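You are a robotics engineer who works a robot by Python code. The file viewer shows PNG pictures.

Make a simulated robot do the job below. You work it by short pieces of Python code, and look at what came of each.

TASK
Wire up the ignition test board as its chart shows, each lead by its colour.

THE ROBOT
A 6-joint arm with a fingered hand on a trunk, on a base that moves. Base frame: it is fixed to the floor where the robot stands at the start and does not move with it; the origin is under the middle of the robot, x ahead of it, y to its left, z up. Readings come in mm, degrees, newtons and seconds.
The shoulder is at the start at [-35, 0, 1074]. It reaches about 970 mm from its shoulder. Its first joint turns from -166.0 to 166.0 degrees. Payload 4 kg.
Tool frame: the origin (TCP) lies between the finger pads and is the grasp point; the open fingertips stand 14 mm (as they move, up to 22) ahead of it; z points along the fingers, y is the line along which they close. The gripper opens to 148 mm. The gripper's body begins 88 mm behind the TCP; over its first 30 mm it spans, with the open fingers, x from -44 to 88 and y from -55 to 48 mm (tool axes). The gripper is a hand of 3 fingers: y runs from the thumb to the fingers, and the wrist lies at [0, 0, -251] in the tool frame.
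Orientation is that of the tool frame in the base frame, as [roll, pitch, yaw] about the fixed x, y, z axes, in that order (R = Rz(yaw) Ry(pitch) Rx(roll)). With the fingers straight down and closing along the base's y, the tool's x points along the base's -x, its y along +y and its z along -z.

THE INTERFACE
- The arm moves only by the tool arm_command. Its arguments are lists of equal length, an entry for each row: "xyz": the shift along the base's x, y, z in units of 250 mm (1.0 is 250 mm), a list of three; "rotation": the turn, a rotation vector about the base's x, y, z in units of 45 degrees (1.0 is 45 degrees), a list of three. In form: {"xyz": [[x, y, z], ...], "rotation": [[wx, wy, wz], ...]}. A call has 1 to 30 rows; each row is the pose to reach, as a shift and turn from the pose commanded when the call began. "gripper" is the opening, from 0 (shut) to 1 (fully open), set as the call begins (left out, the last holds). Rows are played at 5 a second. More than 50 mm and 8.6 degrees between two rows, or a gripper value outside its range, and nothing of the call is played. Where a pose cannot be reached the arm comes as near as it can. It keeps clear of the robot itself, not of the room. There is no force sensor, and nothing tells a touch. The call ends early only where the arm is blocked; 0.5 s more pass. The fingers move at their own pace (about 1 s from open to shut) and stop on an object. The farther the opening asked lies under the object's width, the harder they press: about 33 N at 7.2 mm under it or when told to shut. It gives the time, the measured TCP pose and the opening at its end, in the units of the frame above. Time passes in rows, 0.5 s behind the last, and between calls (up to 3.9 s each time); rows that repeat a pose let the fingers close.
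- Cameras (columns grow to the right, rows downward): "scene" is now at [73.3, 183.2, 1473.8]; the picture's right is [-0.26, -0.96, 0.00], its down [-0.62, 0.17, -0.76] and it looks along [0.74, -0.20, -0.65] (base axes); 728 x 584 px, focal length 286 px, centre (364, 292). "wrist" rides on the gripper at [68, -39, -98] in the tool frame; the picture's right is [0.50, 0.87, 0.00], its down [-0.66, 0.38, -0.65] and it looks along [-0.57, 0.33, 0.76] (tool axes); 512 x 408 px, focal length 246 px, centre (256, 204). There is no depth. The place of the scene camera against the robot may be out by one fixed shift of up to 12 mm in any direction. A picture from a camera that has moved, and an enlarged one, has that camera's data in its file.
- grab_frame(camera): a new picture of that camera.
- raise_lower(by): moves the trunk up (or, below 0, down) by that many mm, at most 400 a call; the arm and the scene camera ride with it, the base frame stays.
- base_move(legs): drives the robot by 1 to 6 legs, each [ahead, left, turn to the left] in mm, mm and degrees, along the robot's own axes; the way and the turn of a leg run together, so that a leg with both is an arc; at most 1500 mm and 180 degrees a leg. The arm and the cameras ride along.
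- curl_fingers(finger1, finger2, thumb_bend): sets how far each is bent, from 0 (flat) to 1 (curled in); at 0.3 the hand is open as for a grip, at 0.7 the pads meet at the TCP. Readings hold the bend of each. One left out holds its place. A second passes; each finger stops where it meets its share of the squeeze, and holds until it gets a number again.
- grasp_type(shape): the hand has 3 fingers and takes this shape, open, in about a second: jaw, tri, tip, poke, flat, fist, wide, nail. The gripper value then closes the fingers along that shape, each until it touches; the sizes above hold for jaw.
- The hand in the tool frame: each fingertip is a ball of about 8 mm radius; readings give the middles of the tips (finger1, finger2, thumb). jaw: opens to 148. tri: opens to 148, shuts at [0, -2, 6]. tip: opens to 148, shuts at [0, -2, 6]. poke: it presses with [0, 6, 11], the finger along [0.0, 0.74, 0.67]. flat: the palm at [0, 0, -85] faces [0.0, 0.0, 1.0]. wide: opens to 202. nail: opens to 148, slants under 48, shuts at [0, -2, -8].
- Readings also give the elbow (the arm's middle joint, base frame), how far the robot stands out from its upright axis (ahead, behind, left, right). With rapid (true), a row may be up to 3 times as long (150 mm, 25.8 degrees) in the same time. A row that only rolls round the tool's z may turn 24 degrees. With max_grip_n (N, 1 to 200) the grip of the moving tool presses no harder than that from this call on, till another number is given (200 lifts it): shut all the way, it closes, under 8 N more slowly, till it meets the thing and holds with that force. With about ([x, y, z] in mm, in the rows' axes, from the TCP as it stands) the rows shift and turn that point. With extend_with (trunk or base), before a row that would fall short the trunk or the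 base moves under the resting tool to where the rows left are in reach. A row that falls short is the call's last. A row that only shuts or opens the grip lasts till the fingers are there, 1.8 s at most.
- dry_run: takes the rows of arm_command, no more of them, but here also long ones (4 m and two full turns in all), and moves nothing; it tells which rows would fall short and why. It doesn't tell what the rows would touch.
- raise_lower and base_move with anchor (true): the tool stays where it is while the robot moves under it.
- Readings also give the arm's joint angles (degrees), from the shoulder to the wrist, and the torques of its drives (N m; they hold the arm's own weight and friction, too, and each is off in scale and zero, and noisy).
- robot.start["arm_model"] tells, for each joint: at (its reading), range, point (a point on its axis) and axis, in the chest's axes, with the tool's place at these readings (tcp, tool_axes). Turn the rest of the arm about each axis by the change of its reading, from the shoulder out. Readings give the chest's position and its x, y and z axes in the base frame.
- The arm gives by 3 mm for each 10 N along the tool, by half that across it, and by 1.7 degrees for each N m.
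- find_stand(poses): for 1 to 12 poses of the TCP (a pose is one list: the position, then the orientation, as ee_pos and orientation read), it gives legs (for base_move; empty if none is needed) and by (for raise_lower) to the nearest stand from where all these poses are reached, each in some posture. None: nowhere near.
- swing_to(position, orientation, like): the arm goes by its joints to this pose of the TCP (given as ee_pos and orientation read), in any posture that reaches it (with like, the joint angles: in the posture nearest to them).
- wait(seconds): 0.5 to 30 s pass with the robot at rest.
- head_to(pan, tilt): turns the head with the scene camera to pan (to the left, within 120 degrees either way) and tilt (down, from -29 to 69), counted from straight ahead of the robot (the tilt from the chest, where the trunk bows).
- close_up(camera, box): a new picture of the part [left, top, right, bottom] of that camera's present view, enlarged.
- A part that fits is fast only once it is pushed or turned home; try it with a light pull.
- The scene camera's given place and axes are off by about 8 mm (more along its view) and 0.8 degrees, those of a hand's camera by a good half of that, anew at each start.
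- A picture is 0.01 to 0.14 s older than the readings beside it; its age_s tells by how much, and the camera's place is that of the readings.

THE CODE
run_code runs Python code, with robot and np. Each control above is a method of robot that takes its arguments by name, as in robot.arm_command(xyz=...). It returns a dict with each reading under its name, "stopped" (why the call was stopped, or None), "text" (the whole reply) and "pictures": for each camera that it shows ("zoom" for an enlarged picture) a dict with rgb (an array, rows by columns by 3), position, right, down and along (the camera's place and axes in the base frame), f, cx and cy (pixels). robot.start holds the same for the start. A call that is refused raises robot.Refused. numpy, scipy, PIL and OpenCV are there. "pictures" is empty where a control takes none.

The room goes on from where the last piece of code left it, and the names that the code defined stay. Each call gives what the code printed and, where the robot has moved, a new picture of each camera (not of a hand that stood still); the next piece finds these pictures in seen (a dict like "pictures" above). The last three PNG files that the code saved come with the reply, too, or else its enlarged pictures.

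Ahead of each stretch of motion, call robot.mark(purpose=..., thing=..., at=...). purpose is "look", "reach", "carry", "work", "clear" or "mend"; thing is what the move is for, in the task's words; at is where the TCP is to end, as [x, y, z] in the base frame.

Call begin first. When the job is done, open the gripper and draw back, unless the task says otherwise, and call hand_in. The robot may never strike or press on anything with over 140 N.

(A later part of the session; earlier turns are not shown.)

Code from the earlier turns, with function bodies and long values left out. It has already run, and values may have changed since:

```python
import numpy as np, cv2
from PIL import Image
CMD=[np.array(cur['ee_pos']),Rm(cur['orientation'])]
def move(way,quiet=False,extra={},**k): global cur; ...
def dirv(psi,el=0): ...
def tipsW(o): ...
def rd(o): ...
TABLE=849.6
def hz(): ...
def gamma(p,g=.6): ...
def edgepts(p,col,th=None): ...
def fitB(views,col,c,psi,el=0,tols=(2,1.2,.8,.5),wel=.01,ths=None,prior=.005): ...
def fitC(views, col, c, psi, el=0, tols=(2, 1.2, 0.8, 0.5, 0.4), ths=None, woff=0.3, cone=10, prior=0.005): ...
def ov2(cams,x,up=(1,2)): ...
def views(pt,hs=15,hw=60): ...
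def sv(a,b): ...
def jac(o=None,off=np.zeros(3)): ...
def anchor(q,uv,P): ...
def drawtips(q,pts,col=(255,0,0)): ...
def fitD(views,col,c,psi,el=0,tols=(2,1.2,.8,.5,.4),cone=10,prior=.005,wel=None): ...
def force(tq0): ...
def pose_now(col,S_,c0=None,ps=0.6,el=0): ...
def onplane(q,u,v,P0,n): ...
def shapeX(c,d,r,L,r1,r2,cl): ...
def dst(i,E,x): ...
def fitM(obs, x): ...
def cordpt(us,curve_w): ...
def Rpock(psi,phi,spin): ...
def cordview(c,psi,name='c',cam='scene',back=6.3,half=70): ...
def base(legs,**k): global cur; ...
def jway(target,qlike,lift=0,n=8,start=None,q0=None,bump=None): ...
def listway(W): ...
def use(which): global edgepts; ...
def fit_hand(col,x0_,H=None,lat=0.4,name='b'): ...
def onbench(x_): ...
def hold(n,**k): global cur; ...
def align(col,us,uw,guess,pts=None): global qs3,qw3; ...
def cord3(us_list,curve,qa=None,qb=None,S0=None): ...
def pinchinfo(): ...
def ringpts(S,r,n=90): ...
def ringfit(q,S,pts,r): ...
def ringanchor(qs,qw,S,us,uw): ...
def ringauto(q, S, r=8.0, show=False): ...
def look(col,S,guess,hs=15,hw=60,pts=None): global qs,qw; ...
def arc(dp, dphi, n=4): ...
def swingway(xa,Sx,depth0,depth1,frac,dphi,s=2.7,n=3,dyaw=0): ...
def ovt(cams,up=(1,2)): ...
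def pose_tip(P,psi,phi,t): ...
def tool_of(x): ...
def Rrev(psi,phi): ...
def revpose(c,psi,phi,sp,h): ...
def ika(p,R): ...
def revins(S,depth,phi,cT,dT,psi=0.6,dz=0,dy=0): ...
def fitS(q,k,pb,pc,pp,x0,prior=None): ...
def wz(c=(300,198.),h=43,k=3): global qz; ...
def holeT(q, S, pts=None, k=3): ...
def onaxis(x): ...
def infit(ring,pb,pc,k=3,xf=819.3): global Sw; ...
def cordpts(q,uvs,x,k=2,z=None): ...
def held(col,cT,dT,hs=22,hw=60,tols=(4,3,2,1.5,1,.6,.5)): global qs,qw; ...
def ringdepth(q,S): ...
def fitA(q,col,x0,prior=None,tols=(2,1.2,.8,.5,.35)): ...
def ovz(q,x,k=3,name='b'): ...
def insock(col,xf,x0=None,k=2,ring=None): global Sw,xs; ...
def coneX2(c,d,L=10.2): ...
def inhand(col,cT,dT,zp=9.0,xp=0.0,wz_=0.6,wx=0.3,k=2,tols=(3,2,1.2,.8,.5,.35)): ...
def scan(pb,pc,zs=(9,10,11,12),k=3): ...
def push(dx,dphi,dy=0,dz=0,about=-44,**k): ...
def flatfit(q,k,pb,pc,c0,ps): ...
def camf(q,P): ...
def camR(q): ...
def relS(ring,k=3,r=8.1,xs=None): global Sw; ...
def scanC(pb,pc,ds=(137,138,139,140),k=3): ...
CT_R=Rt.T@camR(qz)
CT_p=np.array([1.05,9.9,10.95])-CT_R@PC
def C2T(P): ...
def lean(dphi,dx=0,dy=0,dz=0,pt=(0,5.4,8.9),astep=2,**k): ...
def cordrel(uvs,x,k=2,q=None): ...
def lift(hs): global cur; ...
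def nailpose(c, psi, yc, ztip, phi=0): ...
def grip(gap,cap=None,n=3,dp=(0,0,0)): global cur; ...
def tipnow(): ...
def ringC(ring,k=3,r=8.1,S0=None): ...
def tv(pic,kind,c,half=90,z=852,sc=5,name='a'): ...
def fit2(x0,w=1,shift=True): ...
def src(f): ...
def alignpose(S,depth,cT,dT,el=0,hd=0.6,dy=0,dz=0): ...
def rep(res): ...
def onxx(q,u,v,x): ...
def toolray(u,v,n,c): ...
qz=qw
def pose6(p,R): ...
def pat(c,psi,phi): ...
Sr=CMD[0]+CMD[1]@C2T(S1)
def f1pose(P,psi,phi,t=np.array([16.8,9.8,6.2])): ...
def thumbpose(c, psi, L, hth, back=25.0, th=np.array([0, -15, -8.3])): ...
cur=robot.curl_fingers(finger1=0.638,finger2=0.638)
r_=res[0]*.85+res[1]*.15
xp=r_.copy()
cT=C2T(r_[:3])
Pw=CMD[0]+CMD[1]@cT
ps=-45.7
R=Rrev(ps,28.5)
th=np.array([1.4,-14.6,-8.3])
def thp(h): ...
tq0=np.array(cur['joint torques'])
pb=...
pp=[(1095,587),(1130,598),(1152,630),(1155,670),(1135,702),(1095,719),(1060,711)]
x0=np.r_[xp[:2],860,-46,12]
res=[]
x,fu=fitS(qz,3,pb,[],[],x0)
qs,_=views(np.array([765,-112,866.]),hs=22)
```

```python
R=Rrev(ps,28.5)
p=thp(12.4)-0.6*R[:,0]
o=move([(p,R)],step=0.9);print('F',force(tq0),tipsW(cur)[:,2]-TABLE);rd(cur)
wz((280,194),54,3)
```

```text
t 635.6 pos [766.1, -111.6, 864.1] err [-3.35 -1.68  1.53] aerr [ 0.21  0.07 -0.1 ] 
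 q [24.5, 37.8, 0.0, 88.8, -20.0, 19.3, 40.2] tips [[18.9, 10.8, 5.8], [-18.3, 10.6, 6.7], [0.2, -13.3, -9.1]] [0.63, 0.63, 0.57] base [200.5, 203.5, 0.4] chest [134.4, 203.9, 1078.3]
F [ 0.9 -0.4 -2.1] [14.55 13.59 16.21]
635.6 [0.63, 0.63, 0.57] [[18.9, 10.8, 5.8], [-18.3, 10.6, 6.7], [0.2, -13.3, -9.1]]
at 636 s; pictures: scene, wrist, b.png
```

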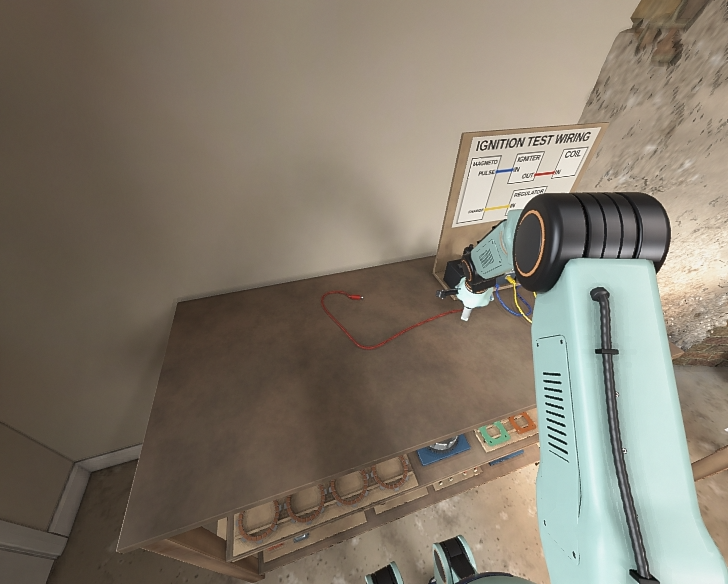

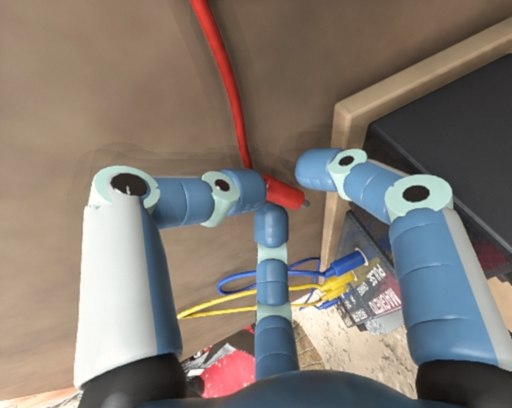

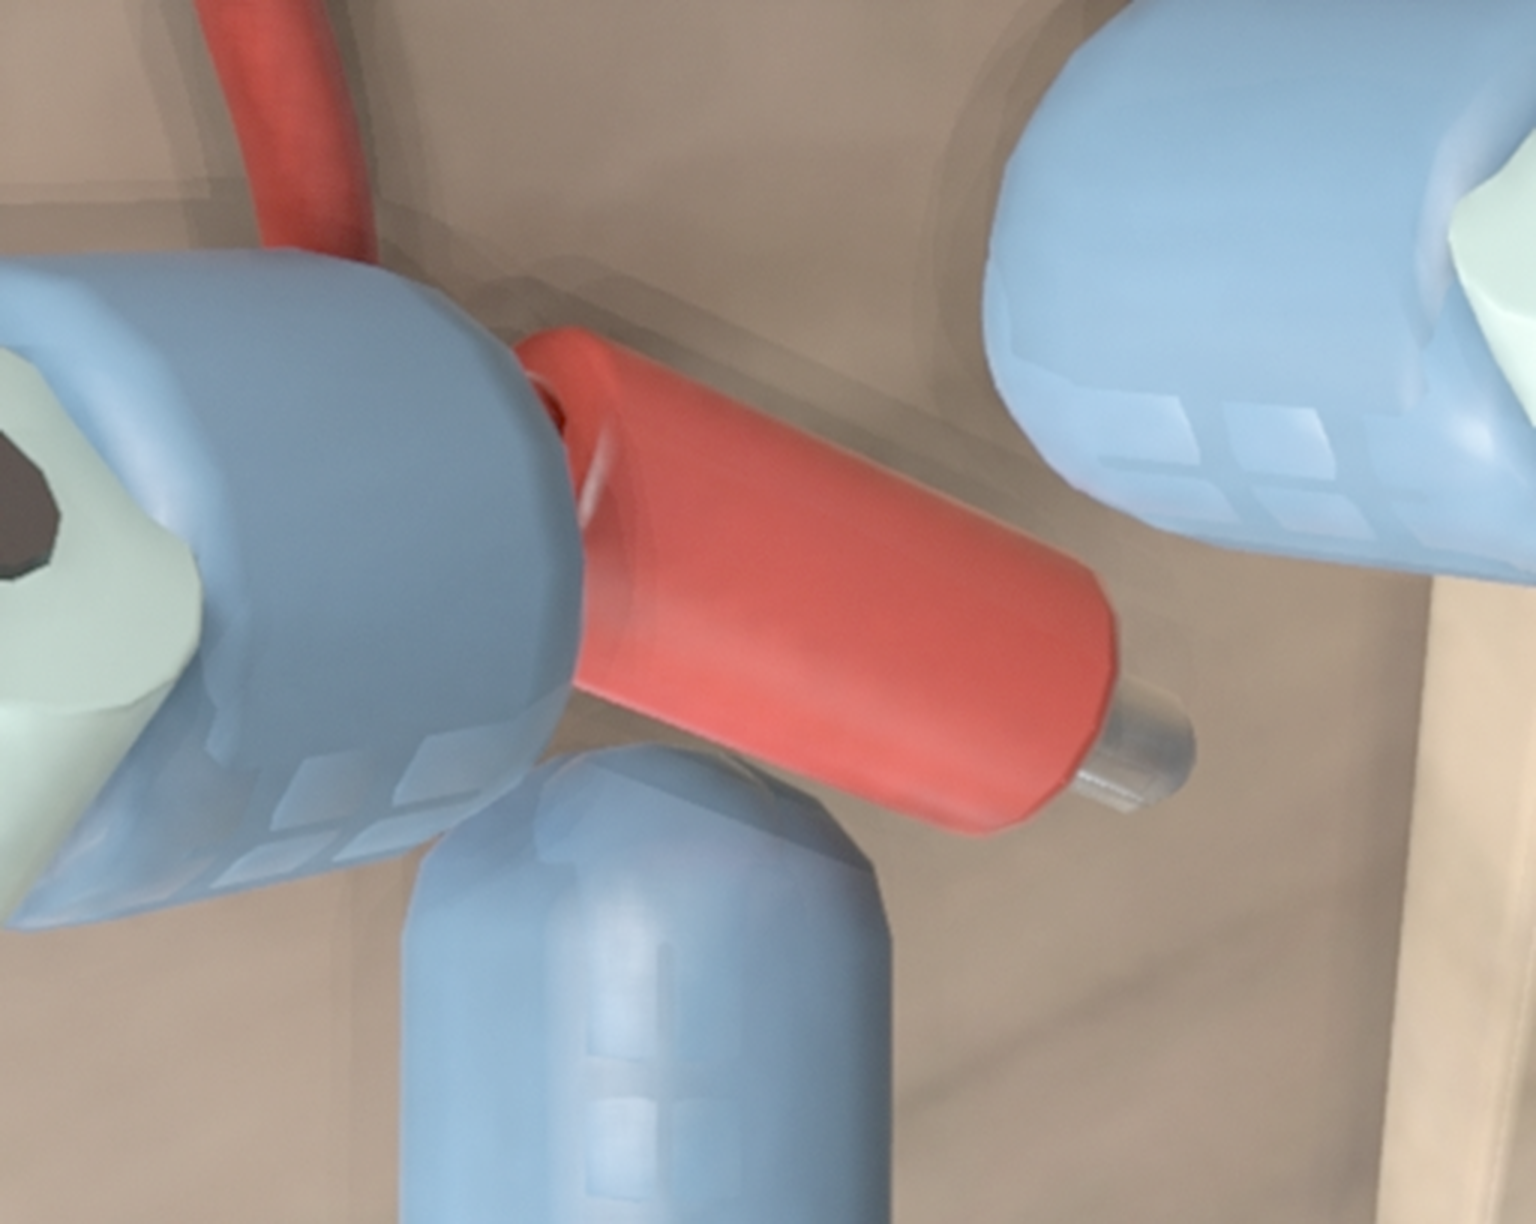

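```python
pb=[(518,343),(540,332),(572,327),(620,348),(720,393),(830,444),(950,500),(1050,547),(1092,569),(1113,615),(1116,665),(1103,720),(1072,778),(1025,820),(980,833),(940,826),(860,796),(740,747),(600,691)]
pp=[(1130,679),(1165,692),(1190,720),(1195,755),(1175,792),(1130,811),(1095,803)]
x0=np.r_[xp[:2],861,-46,15]
res=[]
for zz in (None,132,133,134,135,136):
    x,fu=fitS(qz,3,pb,[],pp if zz is None else [],x0,prior=None if zz is None else (lambda x:[camf(qz,x[:3])[2]-zz]));res.append(x);d=dirv(x[3],x[4])
    print(zz,x.round(1),np.sqrt((fu**2).mean()).round(3),'cam',camf(qz,x[:3]),'tool',C2T(x[:3]),'rear rim low',((x[:3]-13*d)[2]-6.1*np.cos(np.radians(x[4]))).round(1))
x,fu=fitS(qz,3,pb,[],[],x0);print(x,camf(qz,x[:3]),C2T(x[:3]))
rep(res);print(tipsW(cur))
```

```text
None [ 771.  -118.2  859.1  -48.7   19.2] 0.225 cam [ 13.31  -6.32 135.66] tool [-0.38  5.32  7.46] rear rim low 849.1
132 [ 770.4 -115.2  861.   -51.6   13.8] 0.134 cam [ 13.02  -6.09 132.07] tool [1.33 3.98 4.58] rear rim low 852.0
133 [ 770.6 -116.   860.5  -50.9   15.1] 0.107 cam [ 13.11  -6.15 133.06] tool [0.87 4.36 5.37] rear rim low 851.3
134 [ 770.7 -116.9  860.   -50.3   16.3] 0.082 cam [ 13.2   -6.21 134.04] tool [0.4  4.74 6.16] rear rim low 850.5
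135 [ 770.9 -117.7  859.5  -49.6   17.6] 0.059 cam [ 13.29  -6.27 135.02] tool [-0.07  5.11  6.95] rear rim low 849.8
136 [ 771.  -118.5  859.   -48.8   18.9] 0.042 cam [ 13.38  -6.34 136.01] tool [-0.54  5.49  7.74] rear rim low 849.0
[ 771.11 -118.92  858.72  -48.47   19.61] [ 13.42  -6.37 136.49] [-0.76  5.67  8.12]
[ 770.95 -118.22  859.14] yaw -2.9 pitch down 9.1
[ 770.4  -115.2   861.04] yaw -5.9 pitch down 14.3
[ 770.56 -116.03  860.52] yaw -5.2 pitch down 13.1
[ 770.72 -116.86  860.01] yaw -4.5 pitch down 11.9
[ 770.88 -117.69  859.49] yaw -3.8 pitch down 10.7
[ 771.04 -118.52  858.97] yaw -3.0 pitch down 9.3
[[ 788.2  -107.21  864.15]
 [ 761.7  -133.33  863.19]
 [ 755.07  -99.97  865.81]]
at 636 s; pictures: none, as the robot has not moved
```

```python
robot.mark(purpose='reach',thing='red lead, first plug: pinch its body',at=[float(a) for a in CMD[0]])
cur=robot.curl_fingers(finger1=0.688,finger2=0.688);rd(cur);print('F',force(tq0),cur['ee_pos'],tipsW(cur)[:,2]-TABLE)
wz((288,194),54,3)
```

```text
637.2 [0.67, 0.67, 0.57] [[12.3, 4.7, 7.6], [-11.4, 5.0, 6.6], [0.2, -13.3, -9.1]]
F [ 0.   0.5 -4.1] [767.5, -111.8, 864.4] [10.37 11.35 16.48]
at 637 s; pictures: scene, wrist, b.png
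```

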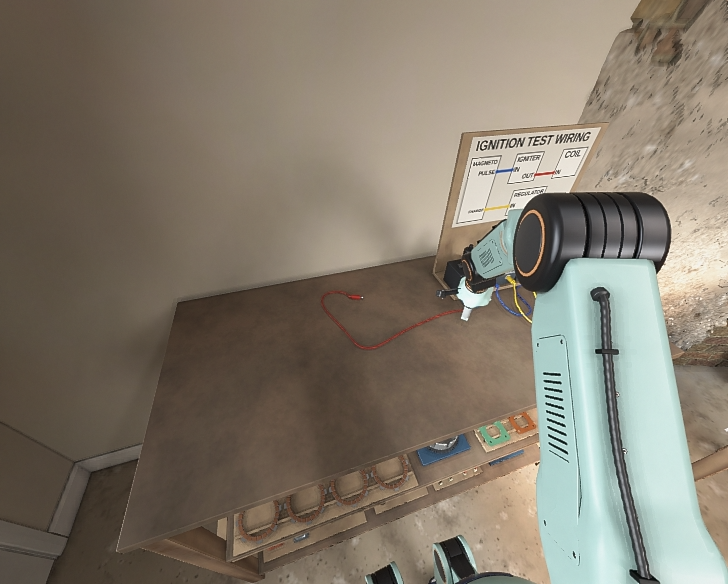

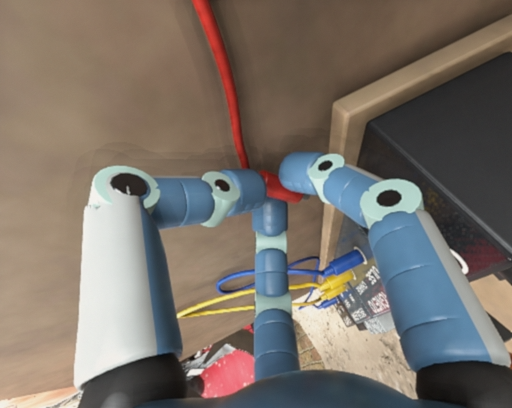

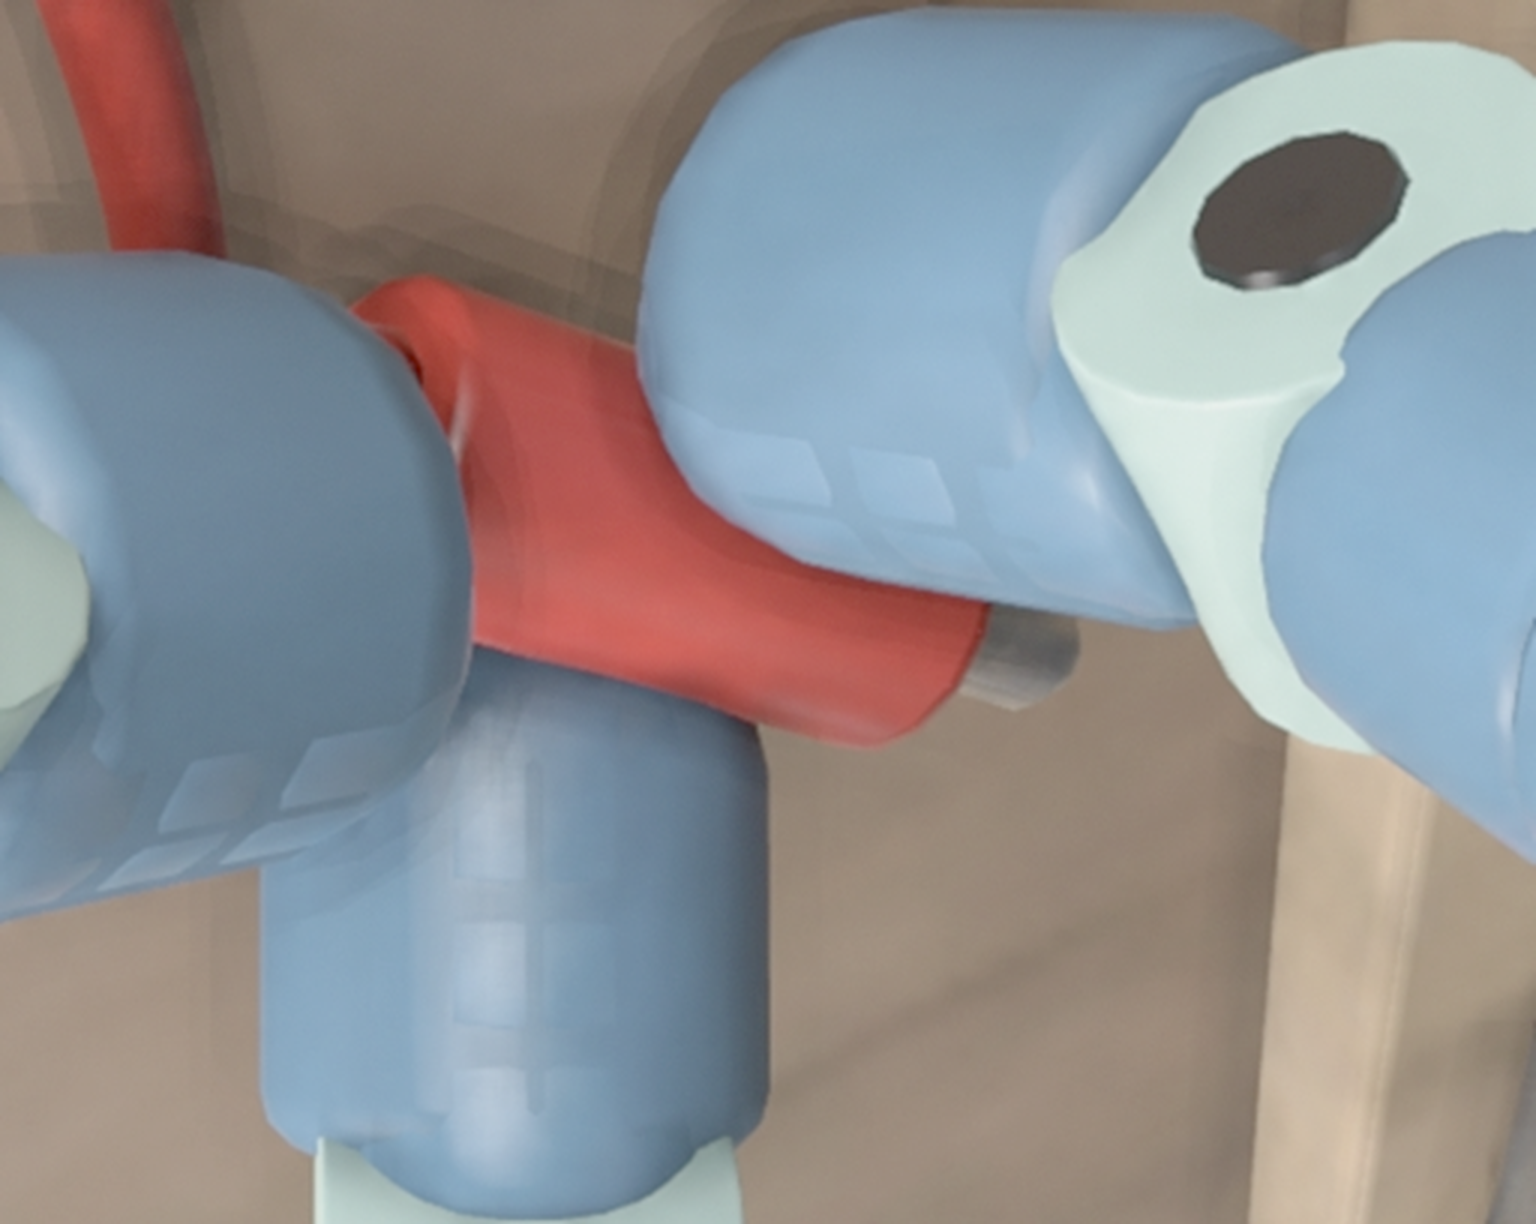

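```python
pb=[(355,305),(395,283),(432,277),(480,296),(550,318),(625,344),(987,615),(972,665),(948,702),(915,732),(878,745),(835,743),(760,722),(660,690),(560,663),(485,644)]
pp=[(1076,625),(1080,650),(1063,685),(1020,709),(975,700)]
x0=np.r_[xp[:2],859,-46,12]
res=[]
for zz in (None,134,135,136,137,138):
    x,fu=fitS(qz,3,pb,[],pp if zz is None else [],x0,prior=None if zz is None else (lambda x:[camf(qz,x[:3])[2]-zz]));res.append(x);d=dirv(x[3],x[4])
    print(zz,x.round(1),np.sqrt((fu**2).mean()).round(3),'cam',camf(qz,x[:3]),'tool',C2T(x[:3]),'rear rim low',((x[:3]-13*d)[2]-6.1*np.cos(np.radians(x[4]))).round(1))
x,fu=fitS(qz,3,pb,[],[],x0);print(x,camf(qz,x[:3]),C2T(x[:3]))
rep(res);print(tipsW(cur))
```

```text
None [ 772.2 -116.4  859.   -45.6   16.4] 0.156 cam [ 12.78  -8.93 135.48] tool [1.15 3.79 9.02] rear rim low 849.5
134 [ 772.  -115.1  859.8  -45.7   14.4] 0.063 cam [ 12.71  -8.88 134.  ] tool [1.91 3.26 7.86] rear rim low 850.7
135 [ 772.1 -116.   859.3  -45.1   15.6] 0.072 cam [ 12.78  -8.95 134.98] tool [1.44 3.63 8.65] rear rim low 849.9
136 [ 772.3 -116.8  858.8  -44.5   16.9] 0.09 cam [ 12.86  -9.01 135.97] tool [0.97 3.99 9.45] rear rim low 849.1
137 [ 772.4 -117.6  858.2  -43.7   18.3] 0.114 cam [ 12.94  -9.09 136.95] tool [ 0.51  4.35 10.24] rear rim low 848.4
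138 [ 772.6 -118.4  857.7  -42.9   19.8] 0.141 cam [ 13.02  -9.16 137.93] tool [ 0.04  4.71 11.03] rear rim low 847.6
[ 771.97 -115.01  859.89  -45.78   14.17] [ 12.69  -8.87 133.84] [1.99 3.2  7.73]
[ 772.16 -116.41  859.04] yaw 0.1 pitch down 12.1
[ 771.99 -115.15  859.8 ] yaw 0.0 pitch down 14.1
[ 772.14 -115.97  859.28] yaw 0.6 pitch down 12.9
[ 772.29 -116.8   858.75] yaw 1.2 pitch down 11.6
[ 772.45 -117.62  858.22] yaw 2.0 pitch down 10.2
[ 772.6  -118.44  857.7 ] yaw 2.7 pitch down 8.7
[[ 781.73 -108.77  859.97]
 [ 764.59 -125.15  860.95]
 [ 756.47 -100.17  866.08]]
at 637 s; pictures: none, as the robot has not moved
```

```python
robot.mark(purpose='carry',thing='red lead, first plug to COIL IN',at=[792.,-128.,895.])
lift((1.5,3.5,6.5,10))
wz((288,194),54,3)
```

```text
638.4 [0.66, 0.66, 0.57] [[12.3, 9.0, 7.2], [-11.0, 9.3, 6.7], [-0.2, -14.8, -9.7]]
[766.4, -110.8, 872.6] F [0.  0.2 0.1]
[[ 783.12 -110.35   20.95]
 [ 766.44 -126.61   21.49]
 [ 753.96  -98.3    24.52]]
at 639 s; pictures: scene, wrist, b.png
```

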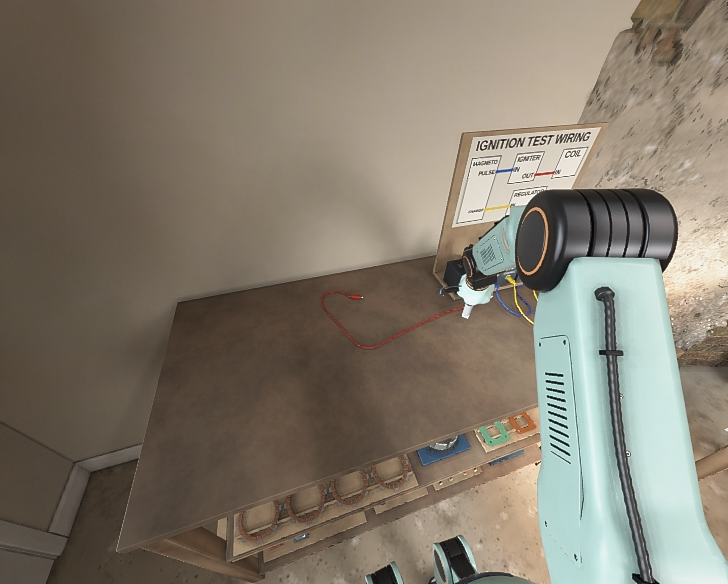

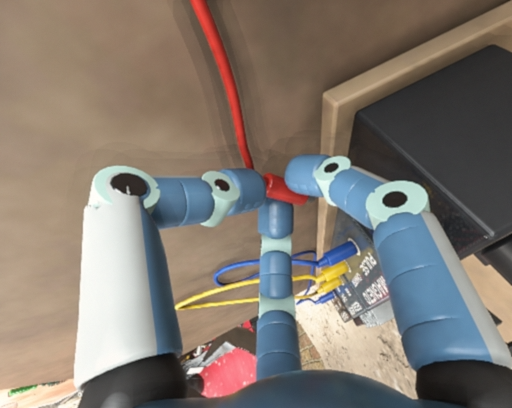

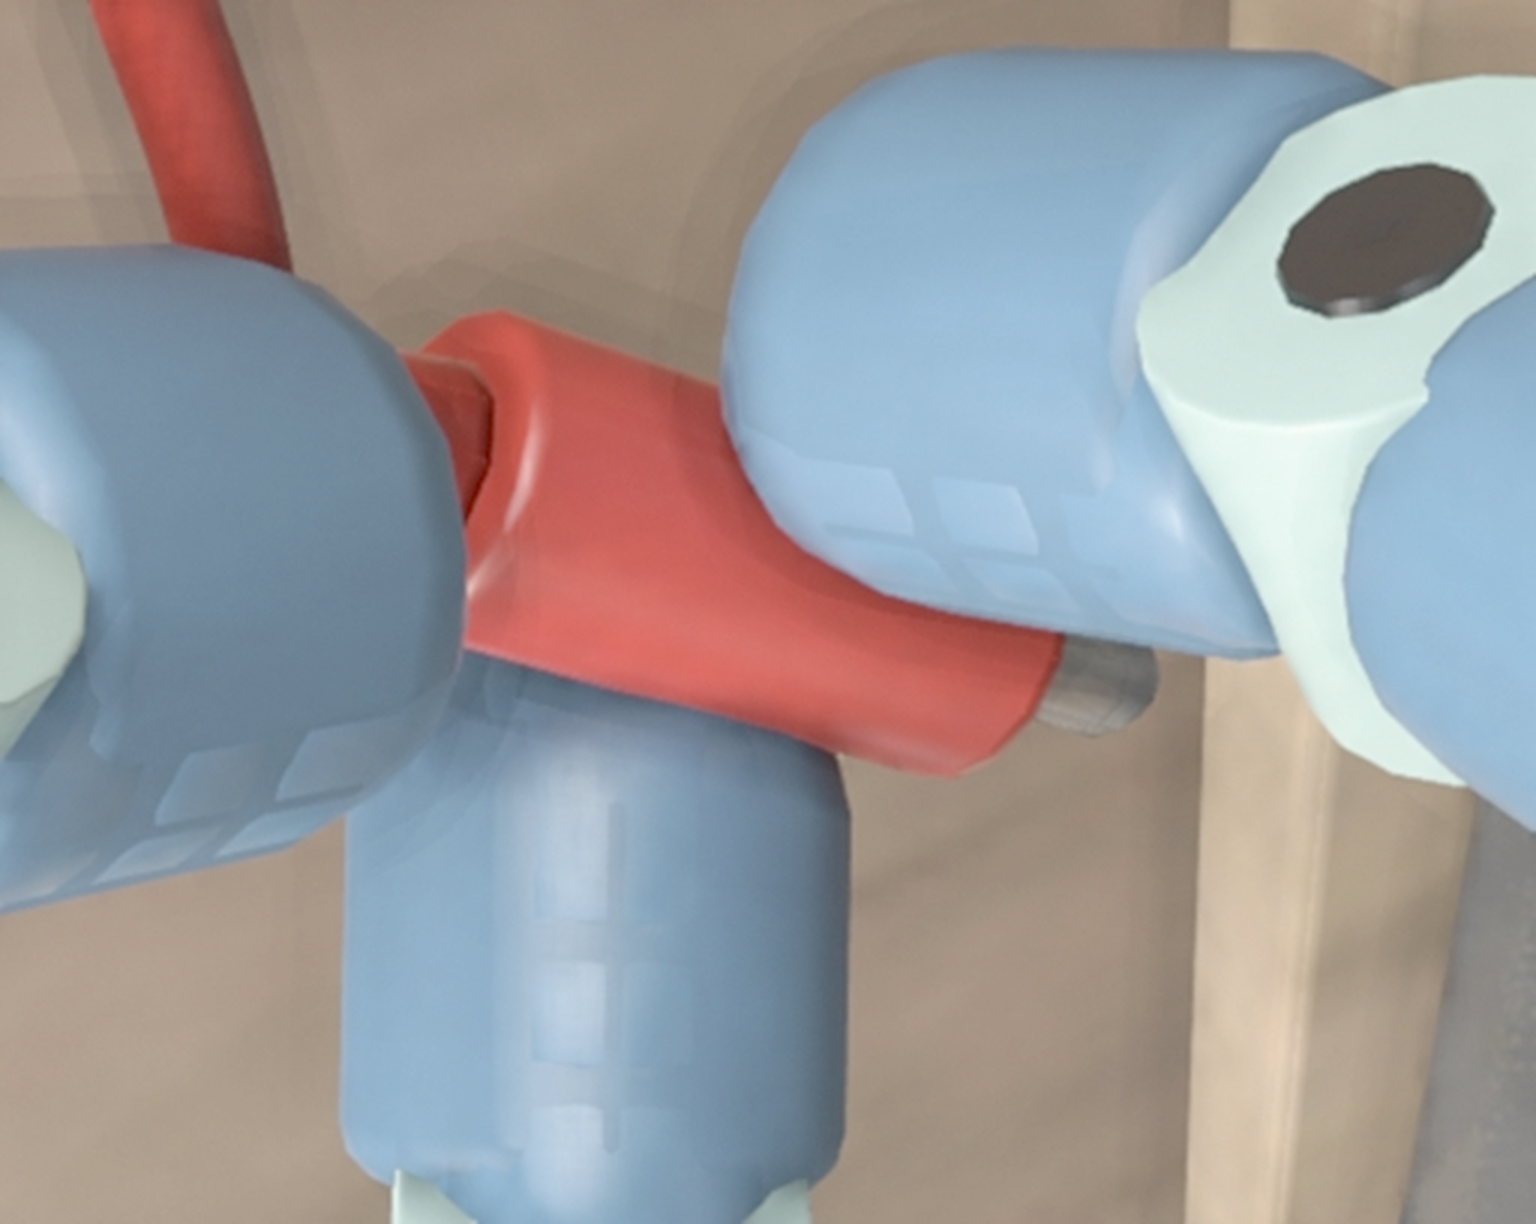

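```python
pb=[(425,346),(462,320),(500,310),(545,326),(620,351),(710,381),(1061,645),(1047,690),(1022,725),(995,755),(958,775),(915,772),(840,751),(740,722),(640,694),(540,666),(480,650)]
pp=[(1152,652),(1157,680),(1140,715),(1100,736),(1055,728)]
x0=np.r_[773,-118,869,-46,14]
res=[]
for zz in (None,134,135,136,137,138):
    x,fu=fitS(qz,3,pb,[],pp if zz is None else [],x0,prior=None if zz is None else (lambda x:[camf(qz,x[:3])[2]-zz]));res.append(x);d=dirv(x[3],x[4])
    print(zz,x.round(1),np.sqrt((fu**2).mean()).round(3),'cam',camf(qz,x[:3]),'tool',C2T(x[:3]),'rear rim low',((x[:3]-13*d)[2]-6.1*np.cos(np.radians(x[4]))).round(1))
x,fu=fitS(qz,3,pb,[],[],x0);print(x,camf(qz,x[:3]),C2T(x[:3]))
rep(res);print(tipsW(cur));print(cur['text'])
```

```text
None [ 775.  -118.4  868.7  -43.9   17.7] 0.132 cam [ 15.74  -7.81 136.54] tool [1.32 7.12 9.11] rear rim low 859.0
134 [ 774.7 -116.3  870.   -45.2   14.1] 0.057 cam [ 15.55  -7.71 134.03] tool [2.58 6.17 7.14] rear rim low 860.9
135 [ 774.8 -117.1  869.5  -44.5   15.3] 0.036 cam [ 15.64  -7.77 135.01] tool [2.11 6.55 7.92] rear rim low 860.2
136 [ 775.  -117.9  869.   -43.8   16.5] 0.04 cam [ 15.73  -7.82 135.99] tool [1.64 6.93 8.7 ] rear rim low 859.4
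137 [ 775.2 -118.8  868.5  -43.    17.8] 0.066 cam [ 15.82  -7.88 136.96] tool [1.17 7.31 9.48] rear rim low 858.7
138 [ 775.3 -119.6  868.   -42.2   19.2] 0.099 cam [ 15.91  -7.94 137.94] tool [ 0.71  7.68 10.26] rear rim low 857.9
[ 774.9  -117.4   869.31  -44.26   15.72] [ 15.67  -7.79 135.36] [1.94 6.69 8.2 ]
[ 775.03 -118.41  868.72] yaw 1.6 pitch down 10.7
[ 774.68 -116.27  870.  ] yaw 0.4 pitch down 14.3
[ 774.84 -117.1   869.49] yaw 1.1 pitch down 13.1
[ 775.   -117.92  868.98] yaw 1.7 pitch down 11.9
[ 775.16 -118.75  868.48] yaw 2.5 pitch down 10.5
[ 775.32 -119.58  867.97] yaw 3.2 pitch down 9.1
[[ 783.12 -110.35  870.55]
 [ 766.44 -126.61  871.09]
 [ 753.96  -98.3   874.12]]
time: 638.4
ee_pos: [766.4, -110.8, 872.6]
orientation: [151.7, -0.1, 44.2]
finger_gap: 15.7
shape: fingers
bend: [0.66, 0.66, 0.57]
fingertips: [[12.3, 9.0, 7.2], [-11.0, 9.3, 6.7], [-0.2, -14.8, -9.7]]
joint angles: [24.6, 36.8, 0.0, 88.8, -19.0, 20.2, 39.1]
joint torques: [1.61, -27.42, 0.15, -5.77, -0.17, -0.35, -0.02]
elbow: [439.4, 98.2, 1305.5]
joints allow a turn about the tool's z of: [130.0, -210.0]
trunk travel left (down, up): [-226.0, 91.0]
robot x, y, heading: [200.5, 203.5, 0.4]
stands out: [610.0, 302.0, 356.0, 361.0]
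chest position: [134.4, 203.8, 1078.3]
chest axes: [[0.9858, 0.0045, -0.168], [-0.0046, 1.0, 0.0], [0.168, 0.0008, 0.9858]]
head pan, tilt: [-17.9, 42.0]
at 639 s; pictures: none, as the robot has not moved
```

```python
r_=res[2]*.6+res[3]*.4
PC=camf(qz,r_[:3]);DC=camR(qz).T@dirv(r_[3],r_[4]);cT=CT_p+CT_R@PC;dT=CT_R@DC;print(cT,dT,Sr)
p1,R1,v=alignpose(Sr,-8,cT,dT);print(p1,v)
c0=CMD[0]+CMD[1]@cT;c1=p1+R1@cT;print(c0,c1)
Rm_=Rrev(-20,21);cm=np.array([783,-124,877.]);pm=cm-Rm_@cT
o=move([(pm,Rm_)],step=4,astep=4);rd(cur)
wz((288,194),54,3)
```

```text
[1.92 6.7  8.23] [0.02 0.98 0.22] [ 821.15 -128.43  890.45]
[ 782.59 -130.56  897.02] [-0.71 12.61]
[ 777.68 -115.6   868.54] [ 790.95 -128.75  890.45]
t 640.4 pos [771.6, -124.4, 881.7] err [-2.09 -1.74 -0.58] aerr [-0.35 -0.08 -0.2 ] 
 q [30.5, 39.5, 0.0, 79.7, 14.8, 32.3, -19.9] tips [[12.0, 7.9, 6.8], [-11.2, 7.7, 5.7], [-0.2, -14.8, -9.7]] [0.66, 0.67, 0.57] base [200.5, 203.5, 0.4] chest [134.5, 203.7, 1078.3]
640.4 [0.66, 0.67, 0.57] [[12.0, 7.9, 6.8], [-11.2, 7.7, 5.7], [-0.2, -14.8, -9.7]]
at 640 s; pictures: scene, wrist, b.png
```

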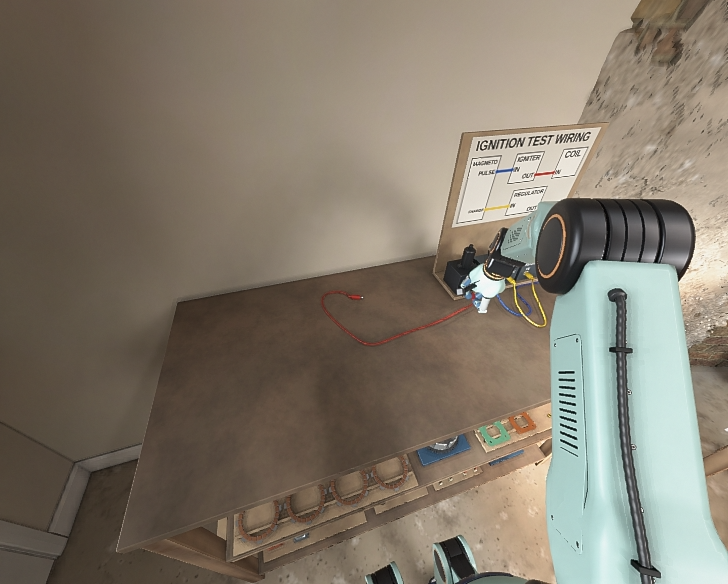

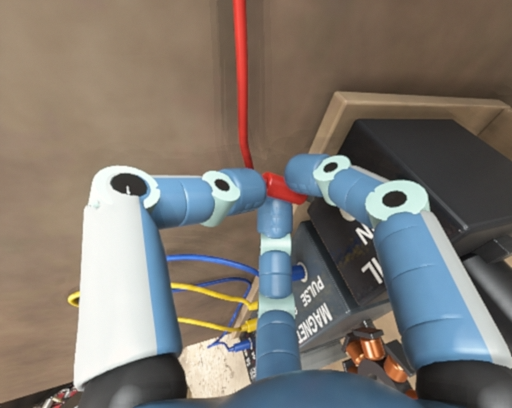

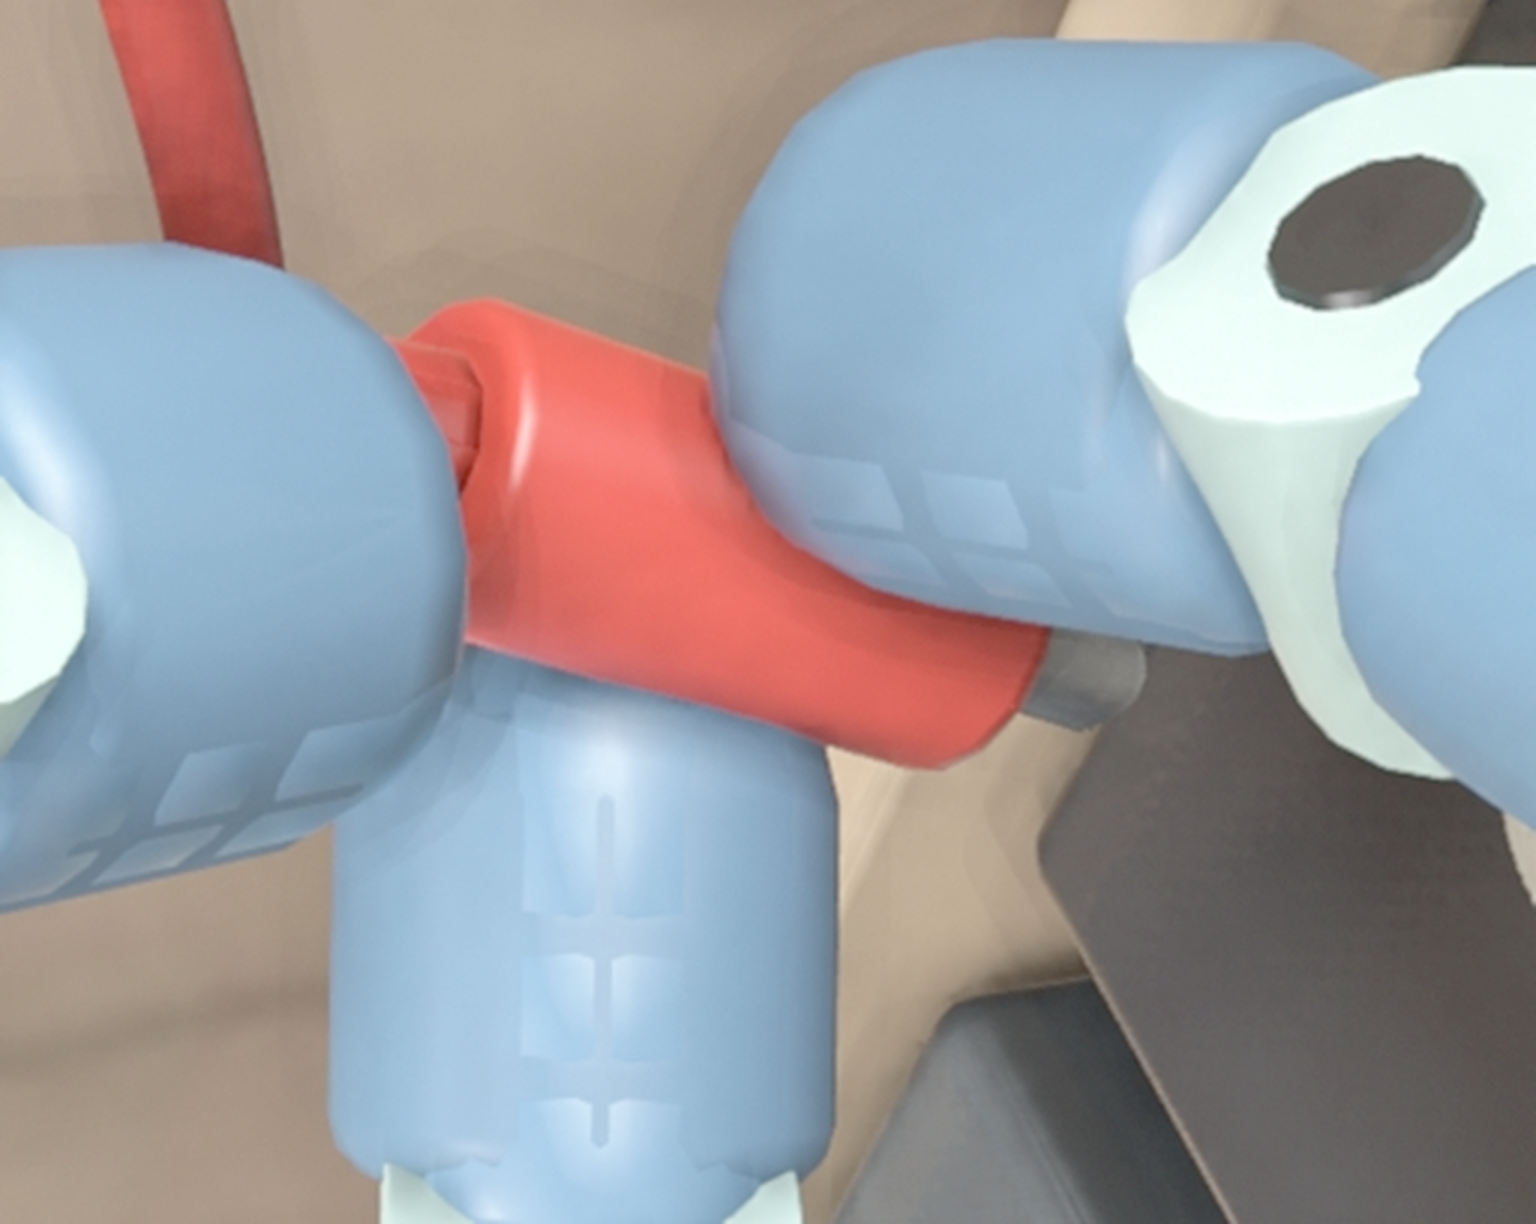

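```python
o=move([(p1,R1)],step=4,astep=4);rd(cur);tq0=np.array(cur['joint torques'])
wz((292,194),54,3)
```

```text
t 642.0 pos [779.1, -132.0, 896.8] err [-3.49 -1.44 -0.22] aerr [-0.1   0.01 -0.19] 
 q [31.9, 46.0, 0.0, 62.2, 14.0, 53.3, -37.2] tips [[12.0, 7.9, 6.8], [-11.2, 7.7, 5.7], [-0.2, -14.8, -9.7]] [0.66, 0.67, 0.57] base [200.5, 203.5, 0.4] chest [134.4, 203.8, 1078.3]
642.0 [0.66, 0.67, 0.57] [[12.0, 7.9, 6.8], [-11.2, 7.7, 5.7], [-0.2, -14.8, -9.7]]
at 642 s; pictures: scene, wrist, b.png
```

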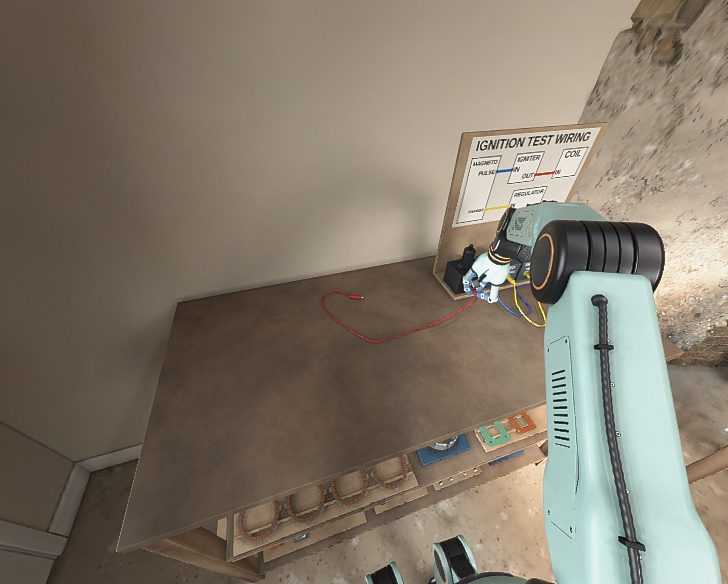

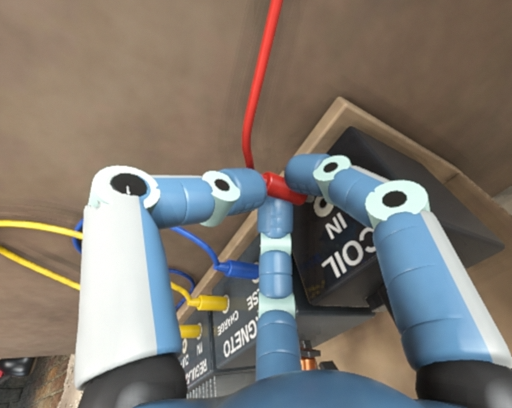

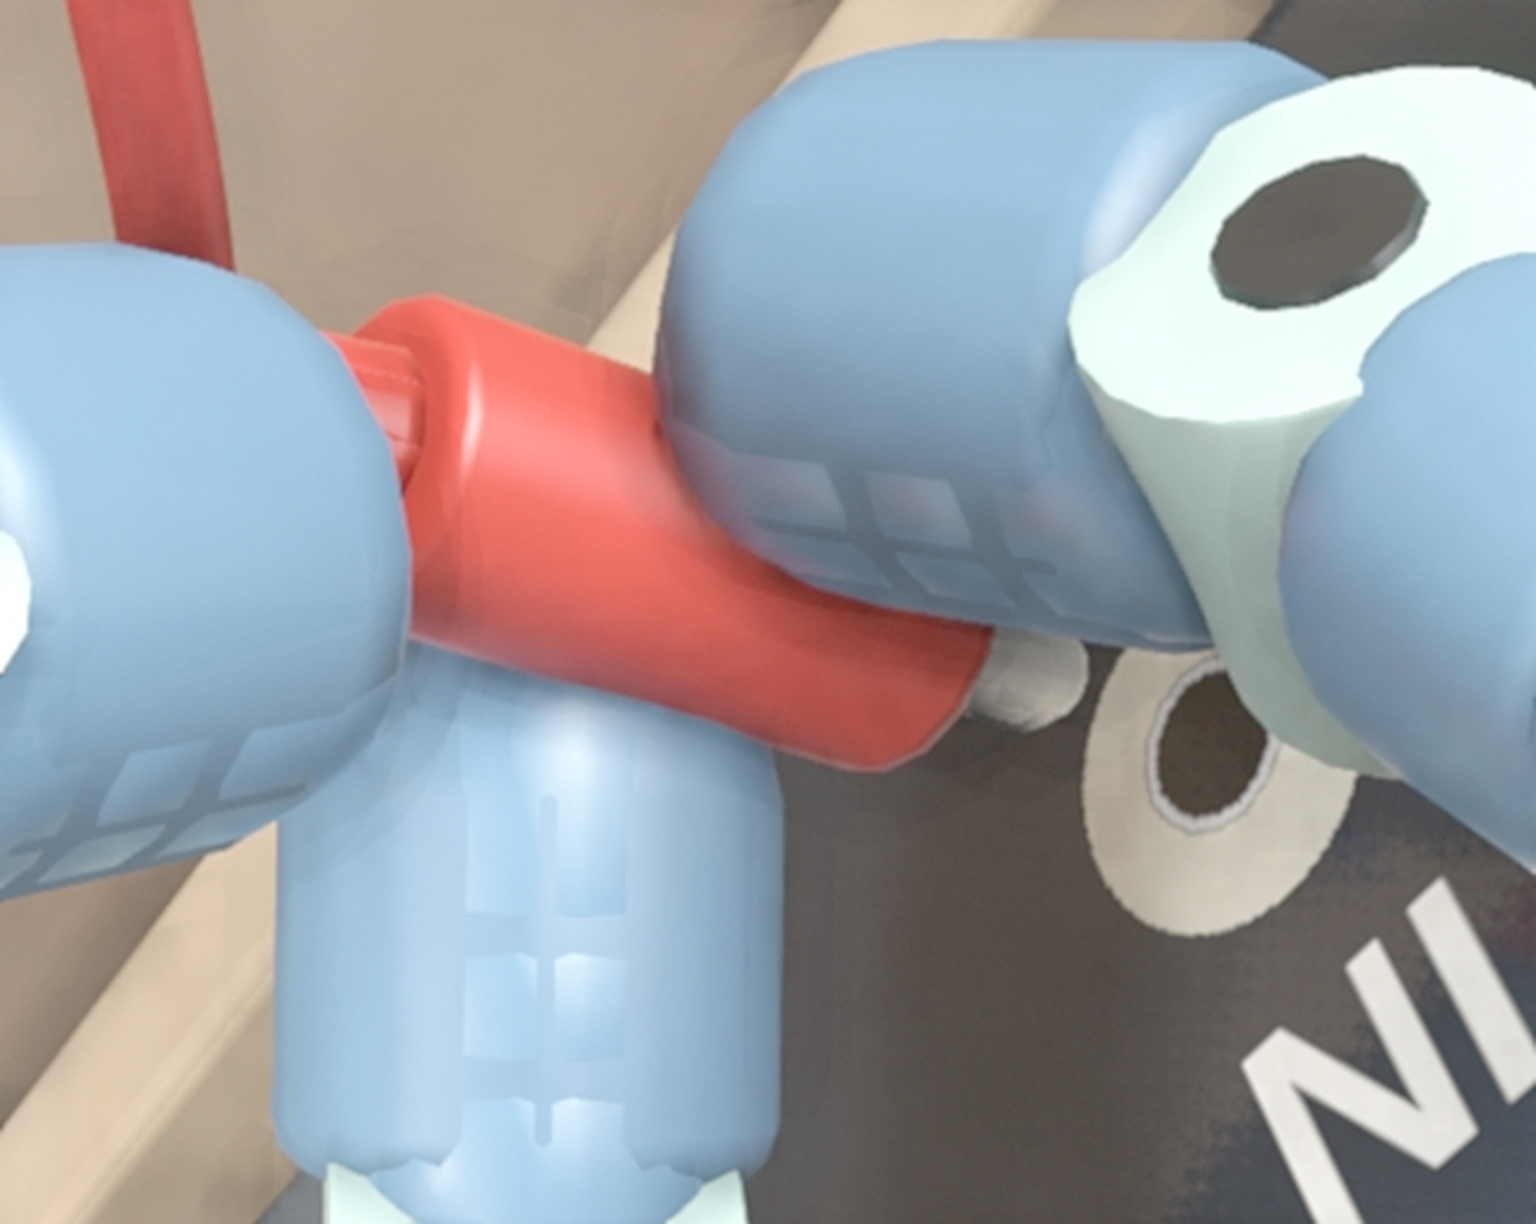

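```python
Sw=np.array([818.2,-130.2,891.2])
ring=[(1122,655),(1100,698),(1087,745),(1083,790),(1088,840),(1108,887),(1140,920),(1190,937),(1240,927),(1285,896),(1325,848),(1352,785)]
Sf,S1=ringC(ring)
pb=[(358,333),(395,305),(437,295),(480,313),(560,340),(645,372),(990,640),(975,685),(950,722),(920,752),(882,771),(845,769),(775,747),(680,718),(580,689),(480,660),(425,642)]
pp=[(1083,648),(1087,678),(1070,710),(1032,731),(990,722)]
x0=np.r_[788,-130,891,0,0]
res=[]
for zz in (None,134,135,136,137):
    x,fu=fitS(qz,3,pb,[],pp if zz is None else [],x0,prior=None if zz is None else (lambda x:[camf(qz,x[:3])[2]-zz]));res.append(x);d=dirv(x[3],x[4])
    print(zz,x.round(1),np.sqrt((fu**2).mean()).round(3),'cam',camf(qz,x[:3]),'tool',C2T(x[:3]),'tip',x[:3]+22.2*d,'tip-S',x[:3]+22.2*d-Sf,x[:3]+22.2*d-S1)
x,fu=fitS(qz,3,pb,[],[],x0);print(x,camf(qz,x[:3]),C2T(x[:3]))
rep(res)
```

```text
ring free [ 817.71 -130.57  891.88] 0.32 cam [ 41.2   -0.12 150.23] | on old depth [ 818.11 -130.83  891.54] cam [ 41.35  -0.1  150.8 ]
None [ 786.9 -129.9  891.    -0.1    1.7] 0.105 cam [ 15.17  -8.14 135.75] tool [1.7  6.25 8.72] tip [ 809.07 -129.96  891.71] tip-S [-8.64  0.61 -0.17] [-9.04  0.87  0.17]
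134 [ 786.  -129.   892.3   -1.5   -1.4] 0.04 cam [ 15.05  -8.05 134.01] tool [2.56 5.61 7.34] tip [ 808.16 -129.63  891.73] tip-S [-9.55  0.94 -0.15] [-9.95  1.2   0.19]
135 [ 786.5 -129.5  891.6   -0.9   -0.2] 0.041 cam [ 15.14  -8.11 134.99] tool [2.09 5.99 8.12] tip [ 808.7  -129.87  891.51] tip-S [-9.01  0.7  -0.37] [-9.41  0.96 -0.03]
136 [ 787.  -130.   890.9   -0.2    1.1] 0.063 cam [ 15.23  -8.17 135.97] tool [1.62 6.36 8.91] tip [ 809.23 -130.09  891.31] tip-S [-8.48  0.48 -0.56] [-8.88  0.73 -0.23]
137 [ 787.6 -130.5  890.2    0.5    2.4] 0.094 cam [ 15.32  -8.23 136.95] tool [1.16 6.73 9.69] tip [ 809.74 -130.3   891.15] tip-S [-7.97  0.27 -0.73] [-8.37  0.53 -0.39]
[ 786.23 -129.27  891.93   -1.21   -0.79] [ 15.1   -8.07 134.48] [2.33 5.79 7.71]
[ 786.88 -129.92  891.04] yaw 0.8 pitch down 10.9
[ 785.98 -129.05  892.25] yaw -0.6 pitch down 13.9
[ 786.51 -129.52  891.57] yaw 0.0 pitch down 12.7
[ 787.03 -130.    890.89] yaw 0.7 pitch down 11.5
[ 787.56 -130.48  890.21] yaw 1.4 pitch down 10.1
at 642 s; pictures: none, as the robot has not moved
```

```python
robot.mark(purpose='work',thing='red lead, first plug into COIL IN',at=[float(a) for a in CMD[0]+[17,-0.7,0]])
Sw=(Sf+S1)/2
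r_=res[2];PC=camf(qz,r_[:3]);DC=camR(qz).T@dirv(r_[3],r_[4]);cT=CT_p+CT_R@PC;dT=CT_R@DC
pA=CMD[0]+[0,-0.7,0.25];R=CMD[1].copy();n=dirv(0.6)
o=move([(pA+5*n,R),(pA+12*n,R)],step=2.5);print('F',force(tq0));rd(cur)
wz((292,194),54,3)
```

```text
t 643.5 pos [790.3, -132.9, 898.3] err [-4.29 -1.76  1.03] aerr [-0.1   0.01 -0.29] 
 q [31.4, 47.9, 0.0, 58.0, 13.4, 55.3, -36.0] tips [[12.5, 5.9, 6.2], [-11.4, 7.0, 5.5], [-0.2, -14.8, -9.7]] [0.67, 0.68, 0.57] base [200.4, 203.5, 0.4] chest [134.1, 203.9, 1078.3]
F [1.7 0.1 0.9]
643.5 [0.67, 0.68, 0.57] [[12.5, 5.9, 6.2], [-11.4, 7.0, 5.5], [-0.2, -14.8, -9.7]]
at 643 s; pictures: scene, wrist, b.png
```

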